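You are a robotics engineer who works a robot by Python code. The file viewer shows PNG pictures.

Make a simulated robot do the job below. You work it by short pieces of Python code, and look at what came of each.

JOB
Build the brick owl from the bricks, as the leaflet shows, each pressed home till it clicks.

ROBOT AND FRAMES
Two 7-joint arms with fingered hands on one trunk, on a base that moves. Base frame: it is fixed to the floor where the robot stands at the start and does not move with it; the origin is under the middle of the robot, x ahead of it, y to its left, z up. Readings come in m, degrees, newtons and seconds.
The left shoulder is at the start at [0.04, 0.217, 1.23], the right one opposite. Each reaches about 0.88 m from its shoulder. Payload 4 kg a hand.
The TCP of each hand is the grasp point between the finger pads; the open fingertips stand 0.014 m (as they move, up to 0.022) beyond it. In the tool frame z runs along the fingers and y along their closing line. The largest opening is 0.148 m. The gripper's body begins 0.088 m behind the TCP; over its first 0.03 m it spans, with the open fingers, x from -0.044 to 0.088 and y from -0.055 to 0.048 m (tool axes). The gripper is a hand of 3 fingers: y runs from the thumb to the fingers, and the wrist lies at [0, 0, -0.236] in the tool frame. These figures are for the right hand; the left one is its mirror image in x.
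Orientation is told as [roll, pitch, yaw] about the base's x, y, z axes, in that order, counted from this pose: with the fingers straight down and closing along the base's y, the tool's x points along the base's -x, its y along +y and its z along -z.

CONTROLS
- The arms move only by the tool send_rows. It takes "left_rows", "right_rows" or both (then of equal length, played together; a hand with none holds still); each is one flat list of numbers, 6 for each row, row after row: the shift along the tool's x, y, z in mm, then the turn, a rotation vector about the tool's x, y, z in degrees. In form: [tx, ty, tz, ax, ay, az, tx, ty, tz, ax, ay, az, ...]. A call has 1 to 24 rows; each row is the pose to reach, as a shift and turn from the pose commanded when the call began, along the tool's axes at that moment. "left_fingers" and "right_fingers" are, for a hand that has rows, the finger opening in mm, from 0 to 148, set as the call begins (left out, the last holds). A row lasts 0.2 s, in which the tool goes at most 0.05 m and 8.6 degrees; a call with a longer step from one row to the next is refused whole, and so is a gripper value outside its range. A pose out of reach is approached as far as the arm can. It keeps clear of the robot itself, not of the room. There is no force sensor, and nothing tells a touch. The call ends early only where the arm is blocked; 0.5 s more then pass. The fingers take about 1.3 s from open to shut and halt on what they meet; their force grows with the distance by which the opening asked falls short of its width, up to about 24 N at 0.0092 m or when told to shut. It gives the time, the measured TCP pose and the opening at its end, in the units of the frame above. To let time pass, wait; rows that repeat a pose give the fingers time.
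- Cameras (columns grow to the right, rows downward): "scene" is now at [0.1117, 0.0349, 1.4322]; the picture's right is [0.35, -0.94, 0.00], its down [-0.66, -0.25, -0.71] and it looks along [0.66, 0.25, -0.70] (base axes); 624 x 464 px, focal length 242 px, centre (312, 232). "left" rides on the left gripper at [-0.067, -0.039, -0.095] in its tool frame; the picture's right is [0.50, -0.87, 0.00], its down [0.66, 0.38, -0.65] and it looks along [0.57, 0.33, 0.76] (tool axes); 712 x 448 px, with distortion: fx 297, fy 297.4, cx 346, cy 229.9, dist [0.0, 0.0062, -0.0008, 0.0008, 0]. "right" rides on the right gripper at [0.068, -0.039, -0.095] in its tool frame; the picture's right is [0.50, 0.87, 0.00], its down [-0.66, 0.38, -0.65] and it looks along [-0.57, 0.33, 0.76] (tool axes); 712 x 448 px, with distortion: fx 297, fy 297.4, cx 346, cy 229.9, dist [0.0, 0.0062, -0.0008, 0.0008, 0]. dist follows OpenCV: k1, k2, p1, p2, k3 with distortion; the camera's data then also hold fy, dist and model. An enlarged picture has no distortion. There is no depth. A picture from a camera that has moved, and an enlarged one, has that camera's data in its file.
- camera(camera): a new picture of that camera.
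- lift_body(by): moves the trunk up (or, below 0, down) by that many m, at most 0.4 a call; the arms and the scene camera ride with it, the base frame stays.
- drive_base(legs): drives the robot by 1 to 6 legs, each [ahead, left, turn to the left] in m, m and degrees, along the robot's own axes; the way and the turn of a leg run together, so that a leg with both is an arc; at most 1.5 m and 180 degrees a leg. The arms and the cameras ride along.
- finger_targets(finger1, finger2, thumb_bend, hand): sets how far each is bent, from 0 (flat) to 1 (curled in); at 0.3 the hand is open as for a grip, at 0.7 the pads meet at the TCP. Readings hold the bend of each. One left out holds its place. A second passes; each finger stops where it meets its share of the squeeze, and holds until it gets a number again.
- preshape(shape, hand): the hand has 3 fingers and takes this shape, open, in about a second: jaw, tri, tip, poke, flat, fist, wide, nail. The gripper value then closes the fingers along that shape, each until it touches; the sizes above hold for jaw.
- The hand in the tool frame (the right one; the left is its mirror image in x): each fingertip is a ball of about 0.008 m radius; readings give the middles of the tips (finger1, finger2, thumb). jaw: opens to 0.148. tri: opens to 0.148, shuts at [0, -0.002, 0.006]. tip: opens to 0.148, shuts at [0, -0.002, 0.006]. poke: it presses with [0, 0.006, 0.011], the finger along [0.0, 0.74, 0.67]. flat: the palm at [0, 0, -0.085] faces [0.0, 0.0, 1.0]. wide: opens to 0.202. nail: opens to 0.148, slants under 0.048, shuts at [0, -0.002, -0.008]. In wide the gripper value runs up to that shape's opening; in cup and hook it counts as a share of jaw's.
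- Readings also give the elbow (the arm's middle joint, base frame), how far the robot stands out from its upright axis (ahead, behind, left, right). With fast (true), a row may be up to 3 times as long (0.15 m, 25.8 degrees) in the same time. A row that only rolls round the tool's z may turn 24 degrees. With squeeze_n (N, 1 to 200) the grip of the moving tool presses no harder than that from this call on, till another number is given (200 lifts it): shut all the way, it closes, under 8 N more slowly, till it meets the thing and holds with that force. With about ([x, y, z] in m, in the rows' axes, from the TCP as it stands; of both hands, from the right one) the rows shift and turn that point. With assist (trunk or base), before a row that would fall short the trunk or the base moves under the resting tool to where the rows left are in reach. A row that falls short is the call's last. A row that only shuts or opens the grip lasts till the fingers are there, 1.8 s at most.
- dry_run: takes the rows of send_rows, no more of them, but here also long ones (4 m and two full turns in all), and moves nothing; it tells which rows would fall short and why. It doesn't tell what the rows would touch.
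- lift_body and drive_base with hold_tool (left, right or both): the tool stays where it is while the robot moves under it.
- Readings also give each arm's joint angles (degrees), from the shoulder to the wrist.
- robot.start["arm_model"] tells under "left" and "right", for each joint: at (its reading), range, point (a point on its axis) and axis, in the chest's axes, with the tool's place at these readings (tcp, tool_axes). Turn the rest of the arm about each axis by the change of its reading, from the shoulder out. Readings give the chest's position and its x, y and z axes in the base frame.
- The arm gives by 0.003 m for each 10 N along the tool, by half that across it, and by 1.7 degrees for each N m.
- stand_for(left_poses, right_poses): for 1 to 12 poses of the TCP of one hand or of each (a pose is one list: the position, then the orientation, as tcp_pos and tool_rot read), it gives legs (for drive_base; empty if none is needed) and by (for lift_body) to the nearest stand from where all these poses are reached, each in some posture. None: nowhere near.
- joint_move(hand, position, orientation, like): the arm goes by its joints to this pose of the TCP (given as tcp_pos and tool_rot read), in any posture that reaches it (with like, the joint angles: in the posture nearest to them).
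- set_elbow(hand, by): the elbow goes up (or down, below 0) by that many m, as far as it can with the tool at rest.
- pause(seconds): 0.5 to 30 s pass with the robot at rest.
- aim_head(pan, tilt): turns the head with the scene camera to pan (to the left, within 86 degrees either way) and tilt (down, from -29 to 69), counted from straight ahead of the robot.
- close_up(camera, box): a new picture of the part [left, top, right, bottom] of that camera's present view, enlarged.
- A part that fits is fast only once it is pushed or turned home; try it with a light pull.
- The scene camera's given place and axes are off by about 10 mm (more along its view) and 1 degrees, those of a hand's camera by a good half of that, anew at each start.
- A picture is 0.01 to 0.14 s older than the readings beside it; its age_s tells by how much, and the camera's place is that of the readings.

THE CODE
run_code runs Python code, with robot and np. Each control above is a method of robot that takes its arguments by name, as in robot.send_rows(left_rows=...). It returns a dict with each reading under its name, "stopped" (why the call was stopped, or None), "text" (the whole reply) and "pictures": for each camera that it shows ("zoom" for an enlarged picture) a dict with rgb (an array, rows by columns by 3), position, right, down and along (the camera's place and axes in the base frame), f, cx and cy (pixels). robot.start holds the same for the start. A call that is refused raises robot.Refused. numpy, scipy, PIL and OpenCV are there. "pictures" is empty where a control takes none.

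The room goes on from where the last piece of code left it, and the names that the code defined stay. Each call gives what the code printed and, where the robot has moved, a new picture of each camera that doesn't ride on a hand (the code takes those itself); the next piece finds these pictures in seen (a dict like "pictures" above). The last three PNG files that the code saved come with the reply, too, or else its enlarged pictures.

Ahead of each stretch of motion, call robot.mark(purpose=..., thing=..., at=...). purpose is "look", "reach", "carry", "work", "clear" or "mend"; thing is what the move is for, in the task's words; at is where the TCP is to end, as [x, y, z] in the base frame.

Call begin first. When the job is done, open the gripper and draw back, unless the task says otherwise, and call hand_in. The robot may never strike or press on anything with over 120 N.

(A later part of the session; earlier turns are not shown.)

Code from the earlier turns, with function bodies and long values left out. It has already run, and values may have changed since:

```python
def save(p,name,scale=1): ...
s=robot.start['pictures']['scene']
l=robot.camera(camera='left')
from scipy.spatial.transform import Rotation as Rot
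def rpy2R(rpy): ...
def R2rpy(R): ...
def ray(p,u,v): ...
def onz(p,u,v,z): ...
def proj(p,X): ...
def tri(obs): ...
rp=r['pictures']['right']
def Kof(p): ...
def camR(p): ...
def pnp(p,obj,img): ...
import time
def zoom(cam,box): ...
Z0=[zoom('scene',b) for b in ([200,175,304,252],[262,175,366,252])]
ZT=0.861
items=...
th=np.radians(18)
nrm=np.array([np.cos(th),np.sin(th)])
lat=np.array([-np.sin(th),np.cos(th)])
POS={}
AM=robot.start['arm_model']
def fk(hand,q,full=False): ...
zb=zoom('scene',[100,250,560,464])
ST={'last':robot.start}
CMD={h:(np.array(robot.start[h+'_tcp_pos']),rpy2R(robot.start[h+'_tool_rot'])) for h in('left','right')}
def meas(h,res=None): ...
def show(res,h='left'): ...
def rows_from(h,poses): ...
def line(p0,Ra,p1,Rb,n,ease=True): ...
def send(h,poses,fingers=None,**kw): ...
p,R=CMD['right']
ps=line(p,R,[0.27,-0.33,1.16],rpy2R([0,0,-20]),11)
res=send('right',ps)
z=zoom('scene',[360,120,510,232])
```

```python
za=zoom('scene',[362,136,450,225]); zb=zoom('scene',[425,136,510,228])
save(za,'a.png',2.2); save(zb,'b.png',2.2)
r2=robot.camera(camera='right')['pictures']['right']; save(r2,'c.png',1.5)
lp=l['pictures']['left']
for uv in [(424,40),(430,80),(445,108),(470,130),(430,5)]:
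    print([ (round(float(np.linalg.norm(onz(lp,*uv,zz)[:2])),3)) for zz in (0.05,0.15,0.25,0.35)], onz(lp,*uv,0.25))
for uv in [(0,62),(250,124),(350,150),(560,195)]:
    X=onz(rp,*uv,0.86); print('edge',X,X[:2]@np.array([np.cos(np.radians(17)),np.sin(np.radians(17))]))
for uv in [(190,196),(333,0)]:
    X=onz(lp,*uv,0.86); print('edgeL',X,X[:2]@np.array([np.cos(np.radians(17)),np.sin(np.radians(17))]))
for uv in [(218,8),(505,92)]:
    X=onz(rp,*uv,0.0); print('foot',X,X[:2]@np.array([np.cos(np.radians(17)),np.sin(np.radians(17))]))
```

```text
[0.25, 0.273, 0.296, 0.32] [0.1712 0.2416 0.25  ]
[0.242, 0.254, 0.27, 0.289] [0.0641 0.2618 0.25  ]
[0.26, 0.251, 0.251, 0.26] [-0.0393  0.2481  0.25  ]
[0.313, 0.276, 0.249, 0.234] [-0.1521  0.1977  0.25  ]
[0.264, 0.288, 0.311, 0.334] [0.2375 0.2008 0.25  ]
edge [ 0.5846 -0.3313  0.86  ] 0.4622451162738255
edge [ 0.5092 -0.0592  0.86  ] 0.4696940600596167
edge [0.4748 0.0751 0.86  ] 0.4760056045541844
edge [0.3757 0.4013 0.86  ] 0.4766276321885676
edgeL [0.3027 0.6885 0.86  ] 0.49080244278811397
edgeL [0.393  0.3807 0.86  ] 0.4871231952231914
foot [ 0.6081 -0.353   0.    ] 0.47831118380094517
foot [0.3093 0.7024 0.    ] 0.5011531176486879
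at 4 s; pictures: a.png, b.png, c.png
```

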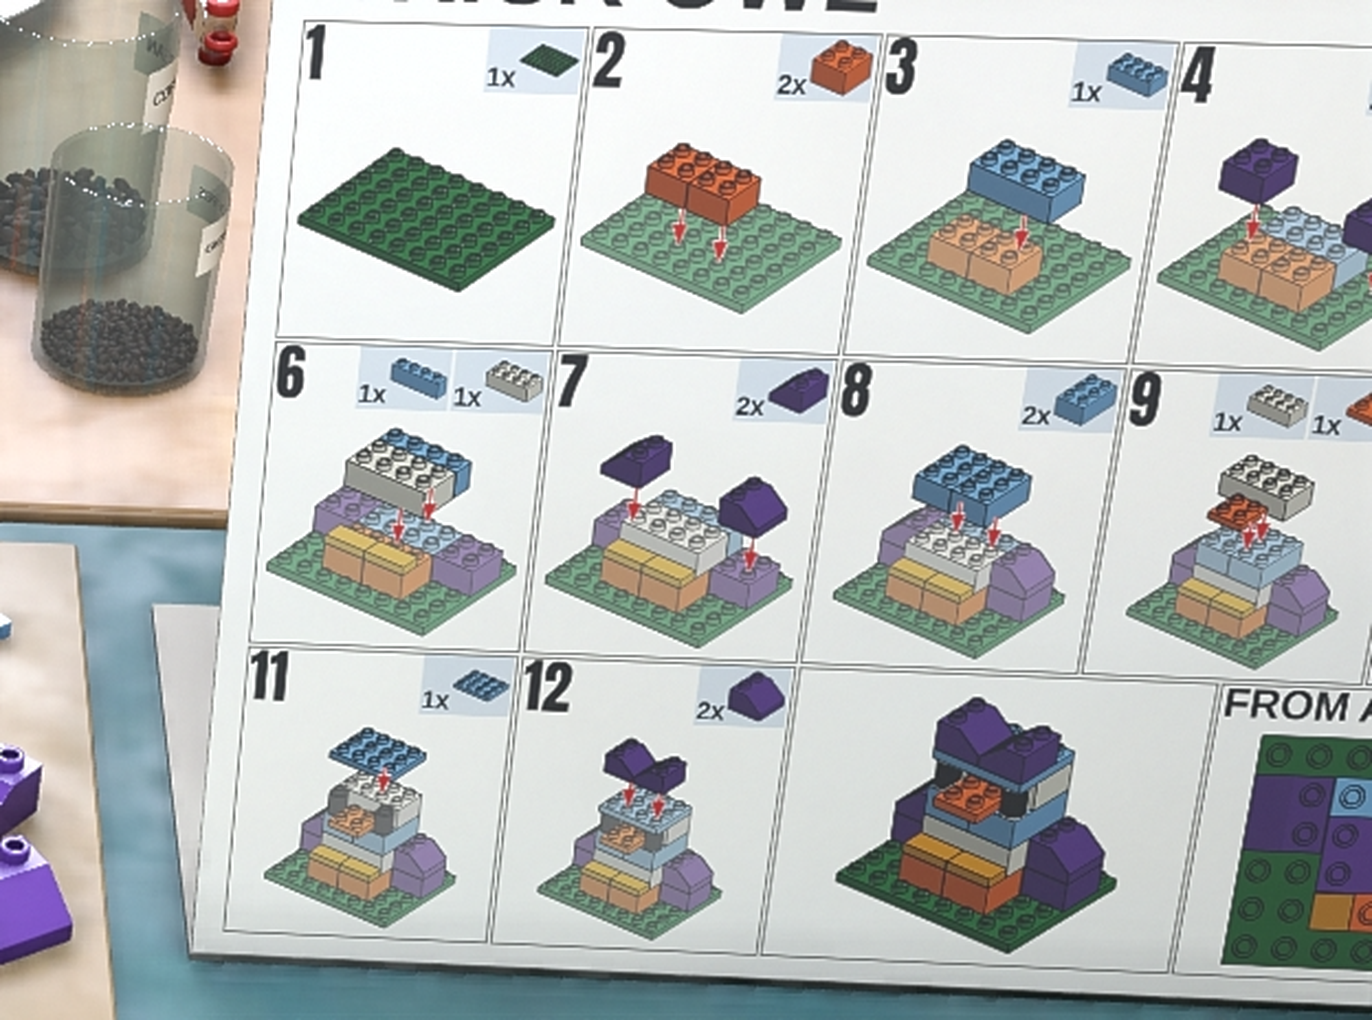

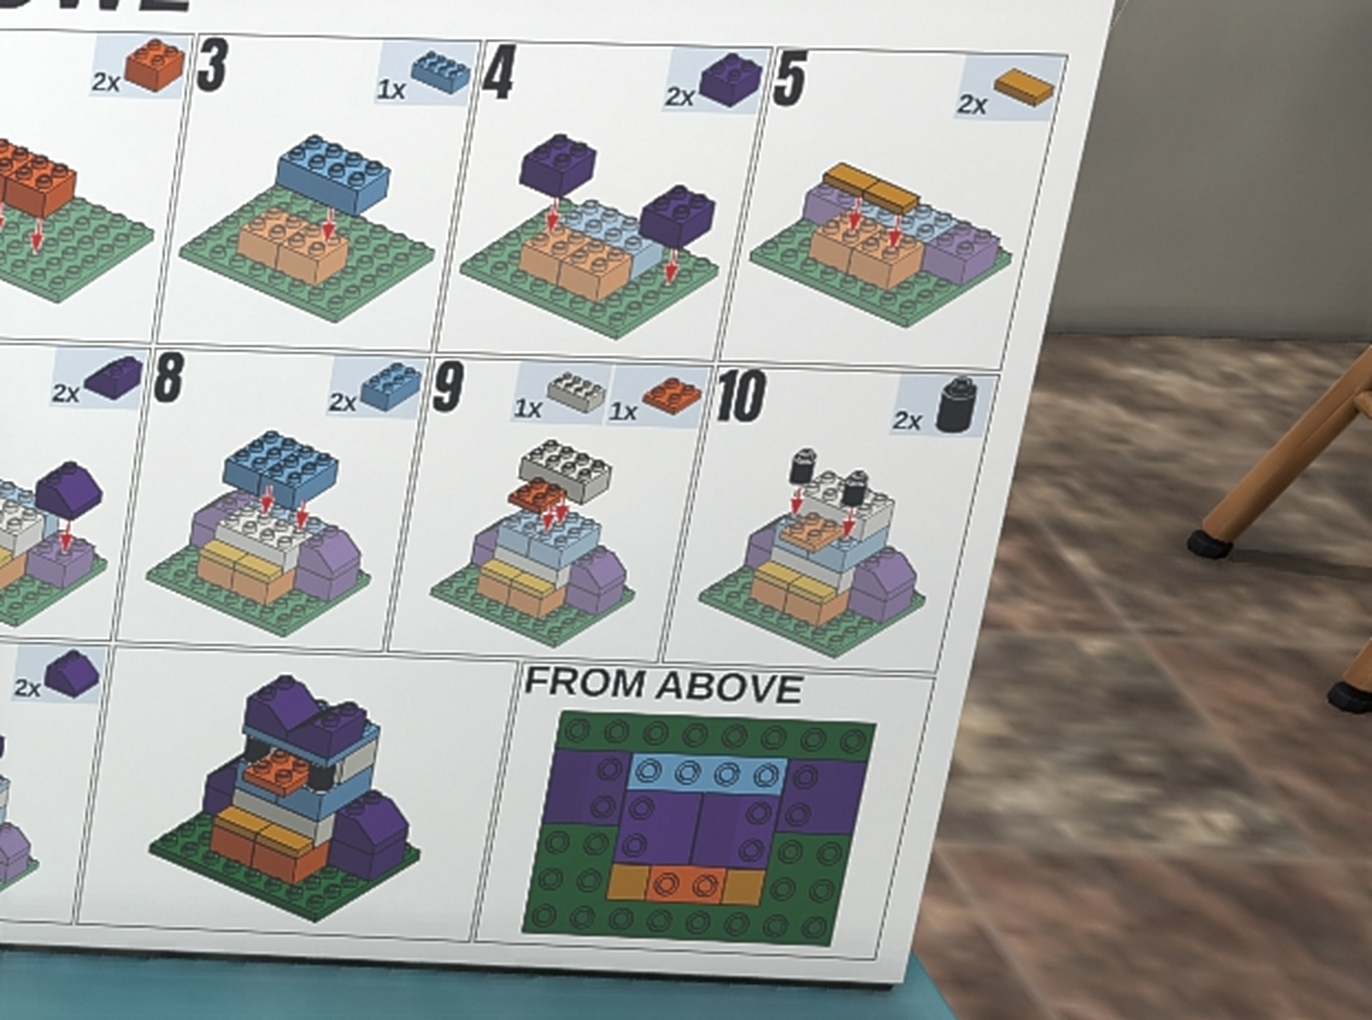

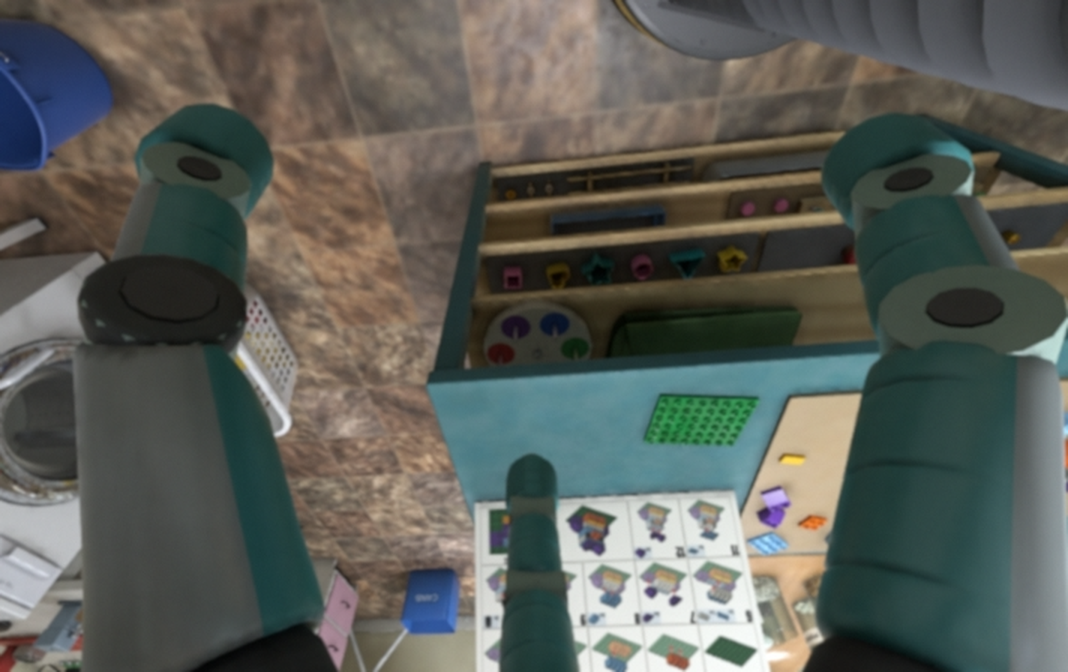

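```python
lib=r'''
import numpy as np, cv2
from scipy.spatial.transform import Rotation as Rot
from scipy.optimize import least_squares
from scipy.ndimage import map_coordinates, gaussian_filter
DIM=dict(P=.016,H=.0192,PH=.0064,SR=.0048,SI=.0032,SH=.0036,gap=.0001,lip=.0034,BH=.0064,RR=.0078)
def T4(R,t):
    T=np.eye(4);T[:3,:3]=R;T[:3,3]=t;return T
def Tz(x,y,z,yaw): return T4(Rot.from_euler('z',yaw,degrees=True).as_matrix(),[x,y,z])
def inv(T): return T4(T[:3,:3].T,-T[:3,:3].T@T[:3,3])
def ap(T,X): return np.asarray(X)@T[:3,:3].T+T[:3,3]
def desc(T,k=1000):
    return 'xyz %s rpy %s'%(np.round(T[:3,3]*k,2),np.round(Rot.from_matrix(T[:3,:3]).as_euler('xyz',degrees=True),2))
class Piece:
    # origin: middle of the bottom; slope: studs on the -x row, falls towards +x
    def __init__(s,kind,nx,ny,D=None):
        D=D or DIM; s.kind,s.nx,s.ny,s.D=kind,nx,ny,D; P=D['P']
        s.h=h={'brick':D['H'],'slope':D['H'],'round':D['H'],'plate':D['PH'],'tile':D['PH'],'base':D['BH']}[kind]
        s.a=a=nx*P/2-D['gap']; s.b=b=ny*P/2-D['gap']
        s.studs=[((i-(nx-1)/2)*P,(j-(ny-1)/2)*P) for i in range(nx) for j in range(ny) if kind!='tile' and not(kind=='slope' and i>0)]
        s.cyl=[(x,y,D['SR'],h,h+D['SH']) for x,y in s.studs]
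        s.planes=None; s.segs=[]; s.circ=[]
        if kind=='round':
            s.cyl.append((0,0,D['RR'],0,h)); s.circ+=[(0,0,h,D['RR'],'top'),(0,0,0,D['RR'],'bot')]
        else:
            pl=[(1,0,0,a),(-1,0,0,a),(0,1,0,b),(0,-1,0,b),(0,0,1,h),(0,0,-1,0)]
            prof=[(-a,0),(a,0),(a,h),(-a,h)]
            if kind=='slope':
                prof=[(-a,0),(a,0),(a,D['lip']),(0,h),(-a,h)]
                n=np.array([h-D['lip'],0,a]);n/=np.linalg.norm(n);pl.append((*n,n[2]*h))
            s.planes=np.array(pl,float)
            for k,(x,z) in enumerate(prof):
                x2,z2=prof[(k+1)%len(prof)]
                s.segs.append(((x,-b,z),(x,b,z),'bot' if z==0 else 'top'))
                for y in(-b,b): s.segs.append(((x,y,z),(x2,y,z2),'bot' if z==z2==0 else('side' if x==x2 else 'top')))
        for x,y in s.studs: s.circ+=[(x,y,h+D['SH'],D['SR'],'so'),(x,y,h+D['SH'],D['SI'],'si'),(x,y,h,D['SR'],'sb')]
    def samples(s,cam,step=.0012):
        X=[];Tn=[];K=[]
        for p,q,k in s.segs:
            p=np.array(p,float);q=np.array(q,float);L=np.linalg.norm(q-p);n=max(2,int(L/step))
            for t in(np.arange(n)+.5)/n:
                if min(t,1-t)*L>.0007: X.append(p+(q-p)*t);Tn.append((q-p)/L);K.append(k)
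        for x,y,z,r,k in s.circ:
            n=max(10,int(2*np.pi*r/step))
            for t in np.arange(n)*2*np.pi/n:
                X.append((x+r*np.cos(t),y+r*np.sin(t),z));Tn.append((-np.sin(t),np.cos(t),0));K.append(k)
        if s.kind=='round':
            r=s.D['RR'];d=np.hypot(cam[0],cam[1]);t0=np.arctan2(cam[1],cam[0])
            for sg in(-1,1):
                t=t0+sg*np.arccos(min(1,r/d))
                for z in np.arange(.001,s.h-.0005,step/1.5): X.append((r*1.002*np.cos(t),r*1.002*np.sin(t),z));Tn.append((0,0,1));K.append('side')
        return np.array(X,float),np.array(Tn,float),np.array(K)
    def hits(s,X,cam,eps=.0004,grow=0.):
        d=cam-X;L=np.linalg.norm(d,axis=1);d=d/L[:,None];hit=np.zeros(len(X),bool)
        with np.errstate(all='ignore'):
            if s.planes is not None:
                den=d@s.planes[:,:3].T;num=s.planes[:,3]+grow-X@s.planes[:,:3].T;den=np.where(np.abs(den)<1e-12,1e-12,den);t=num/den
                t0=np.maximum(np.where(den<0,t,-np.inf).max(1),eps);t1=np.minimum(np.where(den>0,t,np.inf).min(1),L);hit|=t1>t0
            for x,y,r,z0,z1 in s.cyl:
                r=r+grow;o=X[:,:2]-(x,y);A=(d[:,:2]**2).sum(1);B=(o*d[:,:2]).sum(1);C=(o**2).sum(1)-r*r;q=B*B-A*C;sq=np.sqrt(np.maximum(q,0))
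                ta=(z0-X[:,2])/d[:,2];tb=(z1+grow-X[:,2])/d[:,2]
                t0=np.maximum(np.maximum((-B-sq)/A,np.minimum(ta,tb)),eps);t1=np.minimum((-B+sq)/A,np.maximum(ta,tb));hit|=(q>0)&(t1>t0)
        return hit
def camT(p):
    M=np.stack([p['right'],p['down'],p['along']],1);U,_,Vt=np.linalg.svd(M);return T4(U@Vt,p['position'])
def prj(p,Xc): return np.stack([p['f']*Xc[:,0]/Xc[:,2]+p['cx']-.5,p.get('fy',p['f'])*Xc[:,1]/Xc[:,2]+p['cy']-.5],1)
def cap_hit(X,cam,a,b,r):
    hit=np.zeros(len(X),bool);d=cam-X;L=np.linalg.norm(d,axis=1);d=d/L[:,None]
    for t in np.linspace(0,1,max(2,int(np.linalg.norm(b-a)/.003))):
        c=a+(b-a)*t-X;u=np.clip((c*d).sum(1),0,L);hit|=np.linalg.norm(c-u[:,None]*d,axis=1)<r
    return hit
def visible(p,C,pc,T,occ=(),caps=(),step=.0012,kinds=None):
    cl=ap(inv(T),C[:3,3]);X,Tn,K=pc.samples(cl,step);ok=~pc.hits(X,cl)
    if kinds: ok&=np.isin(K,kinds)
    X,Tn,K=X[ok],Tn[ok],K[ok];W=ap(T,X);ok=np.ones(len(X),bool)
    for q,Tq in occ:
        Ti=inv(Tq);ok&=~q.hits(ap(Ti,W),ap(Ti,C[:3,3]),eps=.0008,grow=.0002)
    for a,b,r in caps: ok&=~cap_hit(W,C[:3,3],a,b,r)
    Xc=ap(inv(C),W);uv=prj(p,Xc);h,w=p['rgb'].shape[:2]
    ok&=(Xc[:,2]>.01)&(uv[:,0]>4)&(uv[:,0]<w-5)&(uv[:,1]>4)&(uv[:,1]<h-5)
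    return X[ok],Tn[ok],K[ok]
def match(p,C,T,X,Tn,rng,ming=2.0):
    if '_s' not in p: p['_s']=gaussian_filter(np.sqrt(p['rgb'].astype(np.float32)/255+.02)*255,(.8,.8,0))
    M=inv(C)@T;uv=prj(p,ap(M,X));t=prj(p,ap(M,X+Tn*1e-4))-uv;t/=np.linalg.norm(t,axis=1)[:,None]+1e-12;n=np.stack([-t[:,1],t[:,0]],1)
    o=np.arange(-rng-1,rng+1.01,.25);pr=0
    for w in(-1,0,1):
        S=uv[:,None]+o[None,:,None]*n[:,None]+w*t[:,None]
        pr=pr+np.stack([map_coordinates(p['_s'][...,c],[S[...,1],S[...,0]],order=1,mode='nearest') for c in range(3)],-1)/3
    g=np.linalg.norm(pr[:,4:]-pr[:,:-4],axis=2);oo=o[2:-2]
    pk=np.zeros_like(g);pk[:,1:-1]=np.where((g[:,1:-1]>=g[:,:-2])&(g[:,1:-1]>g[:,2:]),g[:,1:-1],0)
    sc=np.sqrt(pk)*np.exp(-.5*(oo/(rng*.8))**2);k=np.clip(sc.argmax(1),1,len(oo)-2);i=np.arange(len(k))
    den=g[i,k-1]-2*g[i,k]+g[i,k+1];off=oo[k]+.25*np.clip(np.where(np.abs(den)>1e-9,.5*(g[i,k-1]-g[i,k+1])/np.where(np.abs(den)>1e-9,den,1),0),-1,1)
    w=np.where(pk[i,k]>ming,np.minimum(pk[i,k]/8,1)**.5,0)
    return uv+off[:,None]*n,n,w,off
def delta(T,v):
    return T4(Rot.from_rotvec(v[3:6]).as_matrix()@T[:3,:3],T[:3,3]+v[:3])
def fit(views,parts,T,dof=(0,1,2,5),rngs=(.003,.002,.0012,.0007,.0005,.0004),occ=(),caps=(),step=.0012,kinds=None,prior=None):
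    # views: [(picture, camera pose)], parts: [(piece, pose in the body)], T: first guess of the body's pose
    dof=list(dof);T0=T.copy()
    for rg in rngs:
        Ms=[]
        for p,C in views:
            ppm=p['f']/np.linalg.norm(ap(inv(C),T[:3,3]))
            for k,(pc,Tp) in enumerate(parts):
                oc=list(occ)+[(q,T@Tq) for m,(q,Tq) in enumerate(parts) if m!=k]
                X,Tn,K=visible(p,C,pc,T@Tp,oc,caps,step,kinds)
                if len(X)==0: continue
                X=ap(Tp,X);Tn=Tn@Tp[:3,:3].T
                e,n,w,off=match(p,C,T,X,Tn,max(1.5,rg*ppm));Ms.append((p,inv(C),X,e,n,w,ppm))
        def res(x,raw=False):
            v=np.zeros(6);v[dof]=x*1e-3;Tt=delta(T,v);out=[]
            for p,Ci,X,e,n,w,ppm in Ms:
                r=((prj(p,ap(Ci@Tt,X))-e)*n).sum(1)
                out.append(r[w>0]/ppm*1e3 if raw else r*w/max(.6,rg*ppm*.2))
            return np.concatenate(out)
        sol=least_squares(res,np.zeros(len(dof)),loss='cauchy',f_scale=1.0,x_scale=[1 if d<3 else 30 for d in dof])
        rr=res(sol.x,True);v=np.zeros(6);v[dof]=sol.x*1e-3;T=delta(T,v)
    ntot=sum(len(m[2]) for m in Ms)
    try: sd=np.sqrt(np.diag(np.linalg.inv(sol.jac.T@sol.jac)))
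    except Exception: sd=np.zeros(len(dof))
    return T,dict(n=ntot,inl=round(float((np.abs(rr)<max(.2,.7/Ms[0][6]*1e3)).sum()/max(ntot,1)),2),med=round(float(np.median(np.abs(rr))),3),sd=np.round(sd,2))
def draw(p,C,objs,scale=2,caps=(),step=.0007,img=None,col=(255,0,0)):
    im=cv2.resize(p['rgb'],None,fx=scale,fy=scale,interpolation=cv2.INTER_CUBIC) if img is None else img
    for k,(pc,T) in enumerate(objs):
        X,Tn,K=visible(p,C,pc,T,[o for m,o in enumerate(objs) if m!=k],caps,step)
        if len(X)==0: continue
        for u,v in (prj(p,ap(inv(C)@T,X))+.5)*scale-.5: cv2.circle(im,(int(round(u*8)),int(round(v*8))),7,col,-1,cv2.LINE_AA,3)
    return im
'''
open('bl.py','w').write(lib); exec(lib)
KIND=dict(orangeA=('brick',2,2),orangeB=('brick',2,2),purpA=('brick',2,2),purpB=('brick',2,2),blk1=('round',1,1),blk2=('round',1,1),tileA=('tile',2,1),tileB=('tile',2,1),
 slopeA=('slope',2,2),slopeB=('slope',2,2),slopeC=('slope',2,2),slopeD=('slope',2,2),whiteA=('brick',4,2),whiteB=('brick',4,2),b14=('brick',4,1),b23A=('brick',3,2),b23B=('brick',3,2),p34=('plate',4,3),p22=('plate',2,2),b24=('brick',4,2),base=('base',8,6))
PC={k:Piece(*v) for k,v in KIND.items()}
# two points along each piece's x axis (picture, -x end, +x end, height), and for slopes the two studs
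ends=dict(orangeB=(0,(353,482),(394,459),.0228),purpA=(0,(250,331),(281,307),.0228),purpB=(0,(837,170),(877,170),.0228),tileA=(0,(536,193),(611,197),.0064),tileB=(1,(773,565),(864,580),.0064),
 whiteA=(0,(720,300),(845,273),.0228),whiteB=(0,(687,432),(820,400),.0228),b14=(0,(460,628),(543,535),.0228),b23A=(0,(666,589),(737,635),.0228),b23B=(1,(443,143),(454,100),.0228),
 p34=(1,(692,98),(765,152),.01),p22=(1,(570,214),(607,226),.01),b24=(1,(421,465),(372,383),.0228),orangeA=(0,(124,537),(170,513),.0228))
sl=dict(slopeA=(0,(685,161),(722,150)),slopeB=(1,(819,262),(786,244)),slopeC=(1,(823,338),(786,349)),slopeD=(1,(463,636),(496,608)))
WP={}
for k,(i,a,b,h) in ends.items():
    A=onz(Z0[i],a[0]/1.6,a[1]/1.6,ZT+h);B=onz(Z0[i],b[0]/1.6,b[1]/1.6,ZT+h);c=(A+B)/2
    WP[k]=Tz(c[0],c[1],ZT,np.degrees(np.arctan2(*(B-A)[1::-1])))
for k,(i,a,b) in sl.items():
    A=onz(Z0[i],a[0]/1.6,a[1]/1.6,ZT+.0228);B=onz(Z0[i],b[0]/1.6,b[1]/1.6,ZT+.0228);c=(A+B)/2
    y=np.degrees(np.arctan2(*(B-A)[1::-1]))+90
    WP[k]=Tz(c[0],c[1],ZT,y)@Tz(.008,0,0,0)
for k in('blk1','blk2'): WP[k]=Tz(POS[k][0],POS[k][1],ZT,0)
t0=time.time()
for k in WP:
    p=Z0[items[k][0]]
    WP[k],inf=fit([(p,camT(p))],[(PC[k],np.eye(4))],WP[k],dof=(0,1) if 'blk' in k else (0,1,5),rngs=(.003,.002,.001,.001))
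    print(k,desc(WP[k]),inf)
print(time.time()-t0)
for i,n in((0,'a.png'),(1,'b.png')): save(draw(Z0[i],camT(Z0[i]),[(PC[k],WP[k]) for k in WP],step=.0018),n)
```

```text
orangeB xyz [579.66 470.08 861.  ] rpy [  0.     0.   -25.09] {'n': 393, 'inl': 0.78, 'med': 0.189, 'sd': array([0.04, 0.05, 3.4 ])}
purpA xyz [637.12 553.69 861.  ] rpy [ 0.    0.   -7.91] {'n': 394, 'inl': 0.77, 'med': 0.233, 'sd': array([0.05, 0.05, 4.13])}
purpB xyz [801.22 386.43 861.  ] rpy [  0.     0.   -70.51] {'n': 390, 'inl': 0.74, 'med': 0.223, 'sd': array([0.07, 0.05, 3.82])}
tileA xyz [762.64 497.12 861.  ] rpy [  0.     0.   -79.96] {'n': 114, 'inl': 0.78, 'med': 0.25, 'sd': array([ 0.11,  0.11, 10.58])}
tileB xyz [673.71 122.   861.  ] rpy [  0.     0.   -87.39] {'n': 114, 'inl': 0.9, 'med': 0.13, 'sd': array([0.07, 0.07, 7.81])}
whiteA xyz [722.81 381.64 861.  ] rpy [  0.     0.   -49.84] {'n': 676, 'inl': 0.73, 'med': 0.209, 'sd': array([0.04, 0.04, 2.07])}
whiteB xyz [652.09 359.04 861.  ] rpy [  0.     0.   -48.31] {'n': 679, 'inl': 0.71, 'med': 0.205, 'sd': array([0.04, 0.04, 1.87])}
b14 xyz [548.72 400.34 861.  ] rpy [ 0.   0.  -3.4] {'n': 440, 'inl': 0.82, 'med': 0.114, 'sd': array([0.05, 0.03, 1.45])}
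b23A xyz [559.13 332.48 861.  ] rpy [   0.      0.   -107.42] {'n': 547, 'inl': 0.8, 'med': 0.172, 'sd': array([0.03, 0.04, 1.98])}
b23B xyz [859.69 328.2  861.  ] rpy [ 0.    0.   13.16] {'n': 536, 'inl': 0.76, 'med': 0.193, 'sd': array([0.06, 0.04, 2.14])}
p34 xyz [916.42 224.31 861.  ] rpy [   0.     0.  -124.8] {'n': 891, 'inl': 0.7, 'med': 0.246, 'sd': array([0.04, 0.04, 1.81])}
p22 xyz [832.17 257.89 861.  ] rpy [  0.    0.  -96.8] {'n': 353, 'inl': 0.73, 'med': 0.225, 'sd': array([0.07, 0.05, 4.8 ])}
b24 xyz [678.94 278.64 861.  ] rpy [ 0.    0.   43.23] {'n': 689, 'inl': 0.8, 'med': 0.195, 'sd': array([0.04, 0.04, 1.31])}
orangeA xyz [530.43 526.84 861.  ] rpy [  0.     0.   -24.48] {'n': 389, 'inl': 0.25, 'med': 0.434, 'sd': array([0.09, 0.1 , 6.48])}
slopeA xyz [792.82 454.66 861.  ] rpy [ 0.    0.   51.67] {'n': 260, 'inl': 0.83, 'med': 0.163, 'sd': array([0.07, 0.07, 5.04])}
slopeB xyz [817.38 172.26 861.  ] rpy [  0.     0.   156.28] {'n': 290, 'inl': 0.65, 'med': 0.245, 'sd': array([0.08, 0.05, 5.2 ])}
slopeC xyz [766.48 147.91 861.  ] rpy [   0.      0.   -132.18] {'n': 293, 'inl': 0.73, 'med': 0.183, 'sd': array([0.06, 0.05, 5.  ])}
slopeD xyz [600.76 224.17 861.  ] rpy [ 0.    0.   68.04] {'n': 312, 'inl': 0.72, 'med': 0.146, 'sd': array([0.05, 0.04, 4.08])}
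blk1 xyz [801.61 574.57 861.  ] rpy [0. 0. 0.] {'n': 151, 'inl': 0.68, 'med': 0.334, 'sd': array([0.14, 0.12])}
blk2 xyz [803.91 523.11 861.  ] rpy [0. 0. 0.] {'n': 151, 'inl': 0.72, 'med': 0.327, 'sd': array([0.13, 0.11])}
1.670614242553711
at 4 s; pictures: a.png, b.png
```

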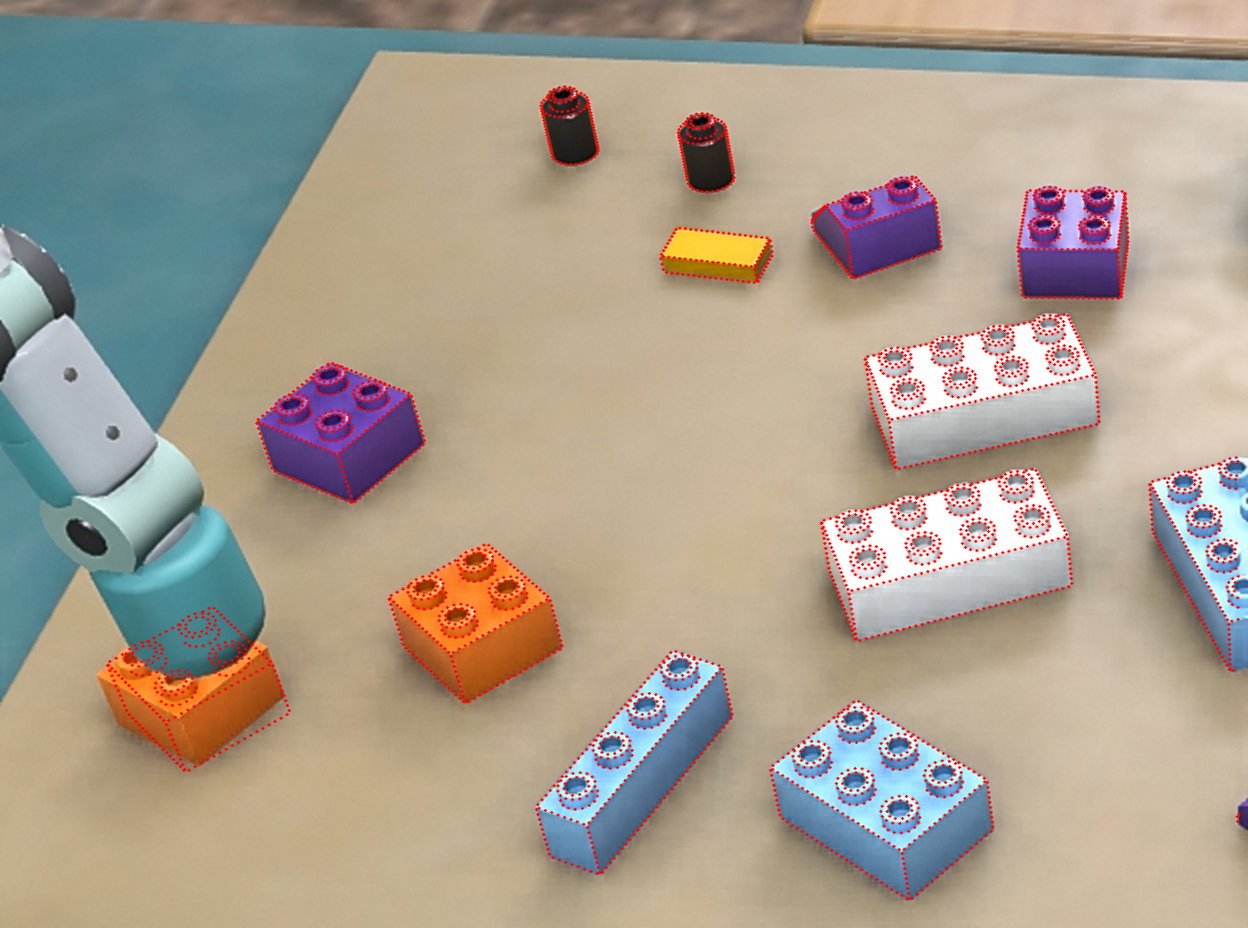

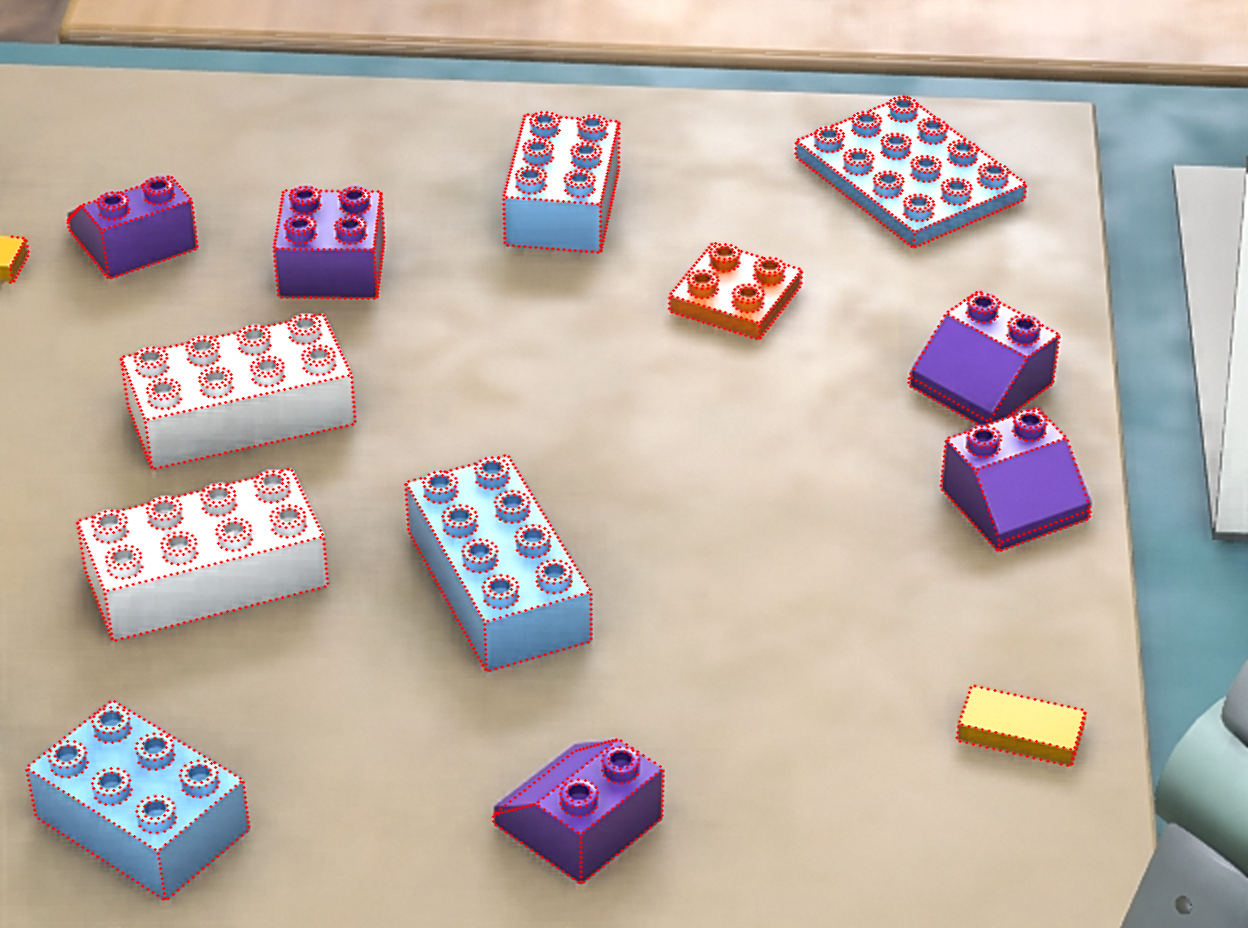

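```python
# plate pose from the scene picture before the drive
zp2=zoom('scene',[345,220,449,297])
Tb,inf=fit([(zp2,camT(zp2))],[(PC['base'],np.eye(4))],Tz(.6223,-.0394,.8602,-82.3),dof=(0,1,2,3,4,5),rngs=(.003,.002,.001,.001))
print(desc(Tb),inf); WP['base']=Tb; Tb_s0=Tb.copy()
for uv in [(415,0),(440,28),(480,39),(527,27)]:
    print([ (round(float(np.linalg.norm(onz(r2,*uv,zz)[:2])),3)) for zz in (0.05,0.15,0.25)], onz(r2,*uv,0.15))
print('washer',onz(r2,66,172,0.85),onz(r2,66,172,0.5))
last=ST['last']
robot.mark(purpose='reach',thing='bricks',at=[0.63,0.28,1.137])
res=robot.drive_base(legs=[[0.158,0.066,-22]]); ST['last']=res; print(res['text'])
```

```text
xyz [622.76 -39.76 860.28] rpy [ -0.22  -0.48 -82.26] {'n': 3100, 'inl': 0.76, 'med': 0.196, 'sd': array([0.16, 0.02, 0.17, 0.68, 0.65, 0.49])}
[0.246, 0.253, 0.262] [ 0.2149 -0.1339  0.15  ]
[0.274, 0.269, 0.268] [ 0.2668 -0.0355  0.15  ]
[0.313, 0.29, 0.272] [0.2726 0.0997 0.15  ]
[0.357, 0.316, 0.279] [0.2193 0.2275 0.15  ]
washer [ 0.4946 -0.7282  0.85  ] [ 0.756  -1.0588  0.5   ]
clock: 6.1
left_tcp_pos: [0.631, 0.2779, 1.1371]
left_tool_rot: [-0.2, 0.1, -22.0]
left_gripper_width: 0.1479
left_shape: jaw
left_bend: [0.3, 0.3, 0.3]
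left_fingertips: [[-0.0713, 0.0414, 0.0062], [0.0711, 0.0408, 0.0065], [-0.0007, -0.0811, 0.0064]]
left_joint angles: [-6.3, 120.3, 12.2, 121.4, -89.7, 93.9, -84.6]
left_elbow: [0.4538, 0.4919, 1.4155]
right_tcp_pos: [0.2938, -0.3732, 1.1606]
right_tool_rot: [0.1, 0.0, -41.9]
right_gripper_width: 0.1479
right_shape: jaw
right_bend: [0.3, 0.3, 0.3]
right_fingertips: [[0.0708, 0.041, 0.0051], [-0.0714, 0.0409, 0.0062], [-0.0005, -0.0815, 0.0057]]
right_joint angles: [109.9, 74.5, -70.3, 136.9, -113.4, 144.2, 122.7]
right_elbow: [0.1034, -0.5451, 1.2814]
trunk travel left (down, up): [-0.4, 0.106]
robot x, y, heading: [0.17, 0.0358, -22.0]
stands out: [0.431, 0.276, 0.61, 0.63]
chest position: [0.1715, 0.0325, 1.2291]
chest axes: [[0.9278, -0.3732, -0.0019], [0.3732, 0.9278, 0.0], [0.0017, -0.0007, 1.0]]
head pan, tilt: [20.5, 44.6]
at 6 s; pictures: scene, 019_zoom.png
```

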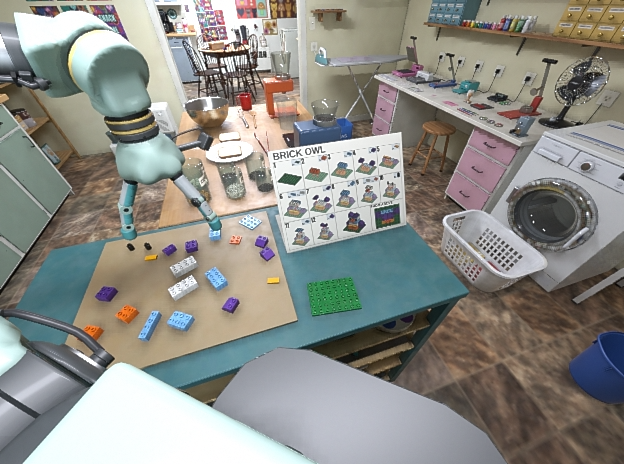

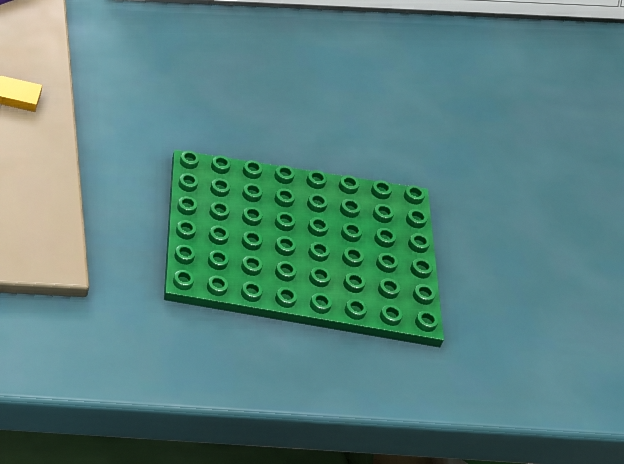

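```python
s1=seen['scene']; print({k:v for k,v in s1.items() if k!='rgb'})
za=zoom('scene',[270,145,374,222]); zb=zoom('scene',[305,170,409,247])
save(za,'a.png',2.2); save(zb,'b.png',2.2)
l1=robot.camera(camera='left')['pictures']['left']; save(l1,'c.png',1.5)
```

```text
{'position': array([0.2835, 0.0229, 1.4325]), 'right': array([-0.024 , -0.9997, -0.0007]), 'down': array([-0.7027,  0.0173, -0.7113]), 'along': array([ 0.7111, -0.0166, -0.7029]), 'f': 241.9, 'cx': 312.0, 'cy': 232.0, 'age_s': 0.12}
at 6 s; pictures: a.png, b.png, c.png
```

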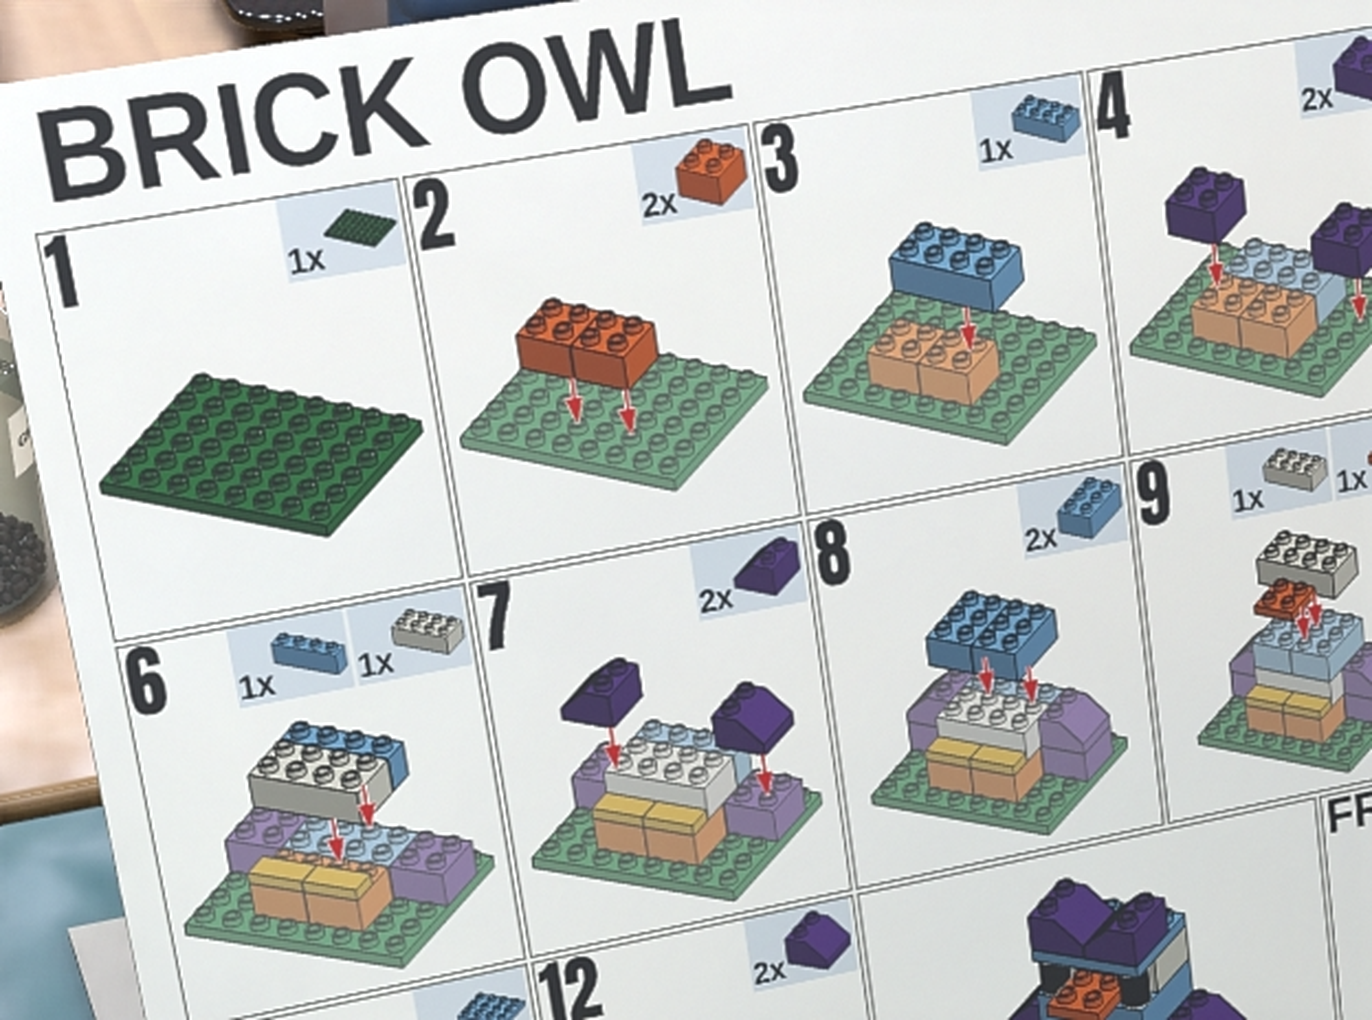

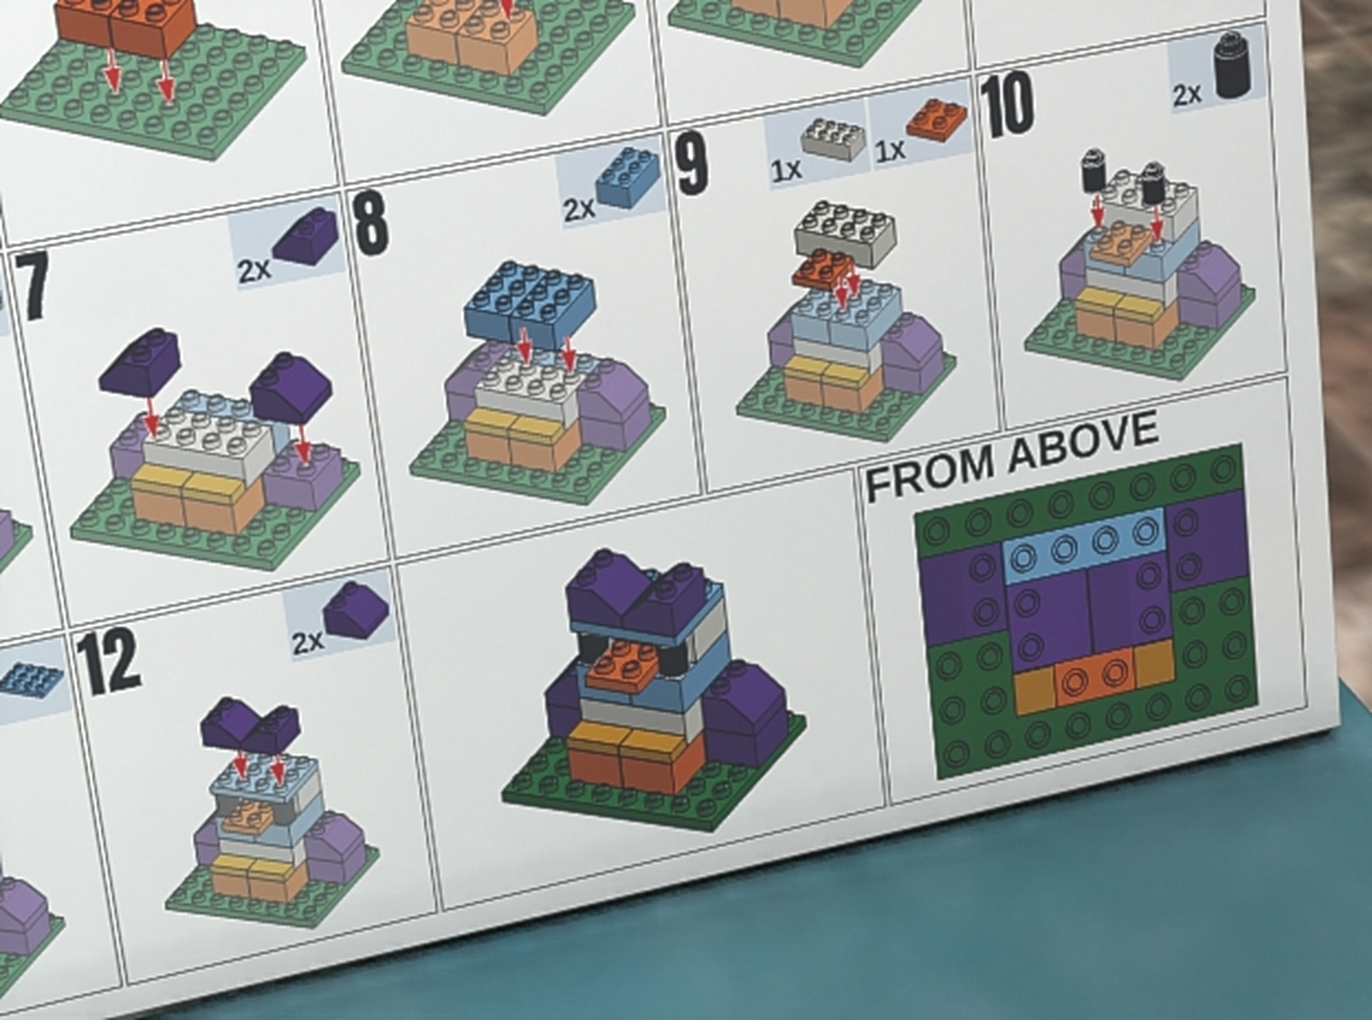

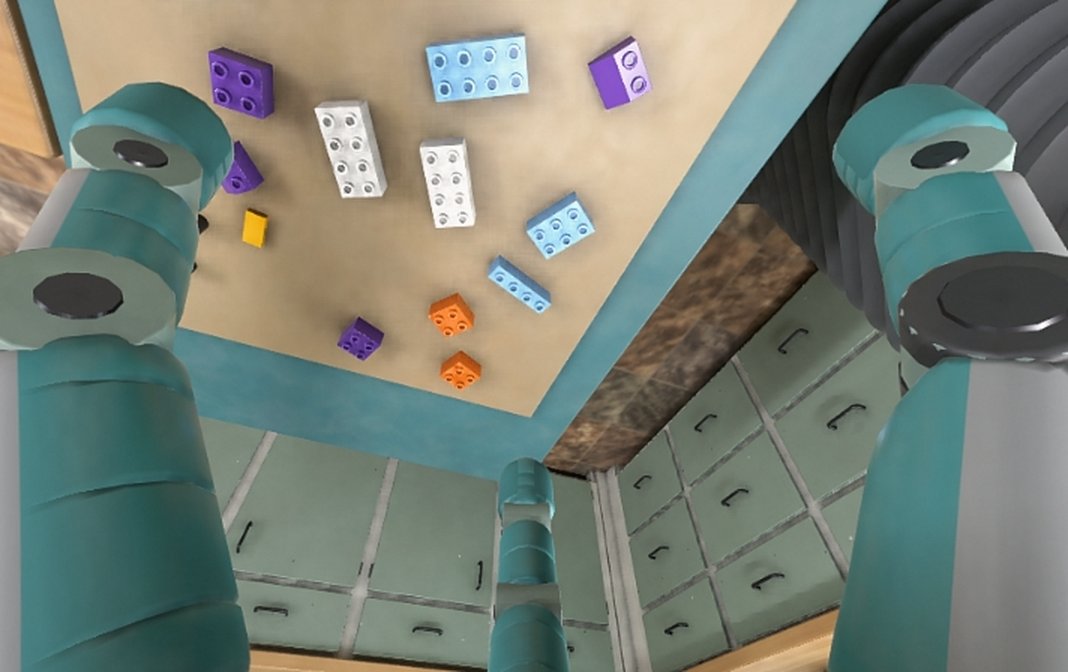

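```python
def box_for(cam_pic,Xs,margin=10,aspect=None,minw=0):
    uv=proj(cam_pic,np.array(Xs));lo=uv.min(0)-margin;hi=uv.max(0)+margin
    H,W=cam_pic['rgb'].shape[:2];c=(lo+hi)/2;w=max(hi[0]-lo[0],(hi[1]-lo[1])*W/H,W/6,minw);w=min(w,W);h=w*H/W
    x0=np.clip(c[0]-w/2,0,W-w);y0=np.clip(c[1]-h/2,0,H-h);return [x0,y0,x0+w,y0+h]
def coarse(p,C,parts,T,span=.015,stepm=.002,occ=(),caps=()):
    # shift search in the picture for the best edge support
    if '_g' not in p:
        im=gaussian_filter(np.sqrt(p['rgb'].astype(np.float32)/255+.02)*255,(1.2,1.2,0))
        p['_g']=np.gradient(im,axis=(0,1))
    gy,gx=p['_g'];U=[];N=[]
    for k,(pc,Tp) in enumerate(parts):
        X,Tn,K=visible(p,C,pc,T@Tp,list(occ)+[(q,T@Tq) for m,(q,Tq) in enumerate(parts) if m!=k],caps,.002)
        if not len(X): continue
        M=inv(C)@T@Tp;uv=prj(p,ap(M,X));t=prj(p,ap(M,X+Tn*1e-4))-uv;t/=np.linalg.norm(t,axis=1)[:,None];U.append(uv);N.append(np.stack([-t[:,1],t[:,0]],1))
    U=np.concatenate(U);N=np.concatenate(N);Xc=ap(inv(C),T[:3,3]);ppm=p['f']/Xc[2];R=int(span*ppm)+1;st=max(1,int(.0005*ppm));best=(-1,0,0);H,W=gx.shape[:2]
    for du in range(-R,R+1,st):
        for dv in range(-R,R+1,st):
            u=np.clip(np.round(U[:,0]+du).astype(int),0,W-1);v=np.clip(np.round(U[:,1]+dv).astype(int),0,H-1)
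            sc=np.sqrt(np.linalg.norm(gx[v,u]*N[:,:1]+gy[v,u]*N[:,1:],axis=1)).mean()
            if sc>best[0]: best=(sc,du,dv)
    d=C[:3,:3]@(Xc+np.array([best[1],best[2],0])/ppm);o=C[:3,3];T=T.copy();T[:3,3]=o+d*(T[2,3]-o[2])/d[2];return T
I4=np.eye(4)
L1={};S1={}
for k in ['orangeA','orangeB','purpA','purpB','whiteA','whiteB','b24','b23A','b14','slopeD']:
    p=zoom('left',box_for(l1,[WP[k][:3,3]],50));C=camT(p)
    T=coarse(p,C,[(PC[k],I4)],WP[k],span=.02)
    T,inf=fit([(p,C)],[(PC[k],I4)],T,dof=(0,1,2,5),rngs=(.002,.002,.001,.001,.0006,.0006));L1[k]=T
    print('L',k,desc(T),inf['inl'],inf['med'],'diff',np.round((T[:3,3]-WP[k][:3,3])*1000,1))
for k in ['orangeB','purpA','purpB','whiteA','b24','b23A','slopeD','base']:
    p=zoom('scene',box_for(s1,[WP[k][:3,3]],30));C=camT(p)
    T=coarse(p,C,[(PC[k],I4)],WP[k],span=.007 if k=='base' else .015)
    T,inf=fit([(p,C)],[(PC[k],I4)],T,dof=(0,1,2,5),rngs=(.002,.002,.001,.001,.0006,.0006));S1[k]=T
    print('S',k,desc(T),inf['inl'],inf['med'],'diff',np.round((T[:3,3]-WP[k][:3,3])*1000,1))
save(draw(p,C,[(PC['base'],T)],step=.0018),'a.png')
zt=zoom('left',[300,290,420,365]);save(zt,'b.png',1.3)
zt2=zoom('left',[30,40,230,240]);save(zt2,'c.png',1.3)
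```

```text
L orangeA xyz [514.45 532.32 861.01] rpy [  0.     0.   -19.46] 0.41 0.231 diff [-16.    5.5   0. ]
L orangeB xyz [565.68 469.36 866.99] rpy [  0.     0.   -24.91] 0.71 0.144 diff [-14.   -0.7   6. ]
L purpA xyz [624.11 553.59 867.34] rpy [ 0.    0.   -7.77] 0.71 0.117 diff [-13.   -0.1   6.3]
L purpB xyz [789.18 387.08 868.67] rpy [  0.     0.   -70.47] 0.61 0.161 diff [-12.    0.7   7.7]
L whiteA xyz [709.72 380.53 870.26] rpy [  0.     0.   -49.48] 0.67 0.12 diff [-13.1  -1.1   9.3]
L whiteB xyz [638.79 357.2  870.43] rpy [  0.     0.   -48.02] 0.7 0.106 diff [-13.3  -1.8   9.4]
L b24 xyz [665.25 277.04 871.12] rpy [ 0.    0.   43.28] 0.57 0.158 diff [-13.7  -1.6  10.1]
L b23A xyz [545.43 329.88 870.18] rpy [   0.      0.   -107.69] 0.67 0.112 diff [-13.7  -2.6   9.2]
L b14 xyz [535.32 397.62 870.01] rpy [ 0.    0.   -2.91] 0.78 0.116 diff [-13.4  -2.7   9. ]
L slopeD xyz [586.21 221.85 869.54] rpy [ 0.    0.   68.17] 0.69 0.112 diff [-14.5  -2.3   8.5]
S orangeB xyz [575.75 469.88 861.18] rpy [  0.   0. -25.] 0.69 0.221 diff [-3.9 -0.2  0.2]
S purpA xyz [634.78 555.34 859.34] rpy [ 0.    0.   -8.11] 0.74 0.206 diff [-2.3  1.6 -1.7]
S purpB xyz [797.37 385.68 861.06] rpy [  0.    0.  -70.7] 0.76 0.163 diff [-3.9 -0.7  0.1]
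S whiteA xyz [715.77 378.49 864.83] rpy [  0.     0.   -50.12] 0.77 0.177 diff [-7.  -3.1  3.8]
S b24 xyz [672.51 276.67 863.56] rpy [ 0.    0.   43.09] 0.79 0.128 diff [-6.4 -2.   2.6]
S b23A xyz [553.49 330.64 863.42] rpy [   0.      0.   -107.68] 0.76 0.138 diff [-5.6 -1.8  2.4]
S slopeD xyz [594.77 222.71 862.92] rpy [ 0.    0.   67.68] 0.73 0.112 diff [-6.  -1.5  1.9]
S base xyz [619.59 -40.89 859.33] rpy [ -0.22  -0.48 -82.33] 0.79 0.173 diff [-3.2 -1.1 -0.9]
at 6 s; pictures: a.png, b.png, c.png
```

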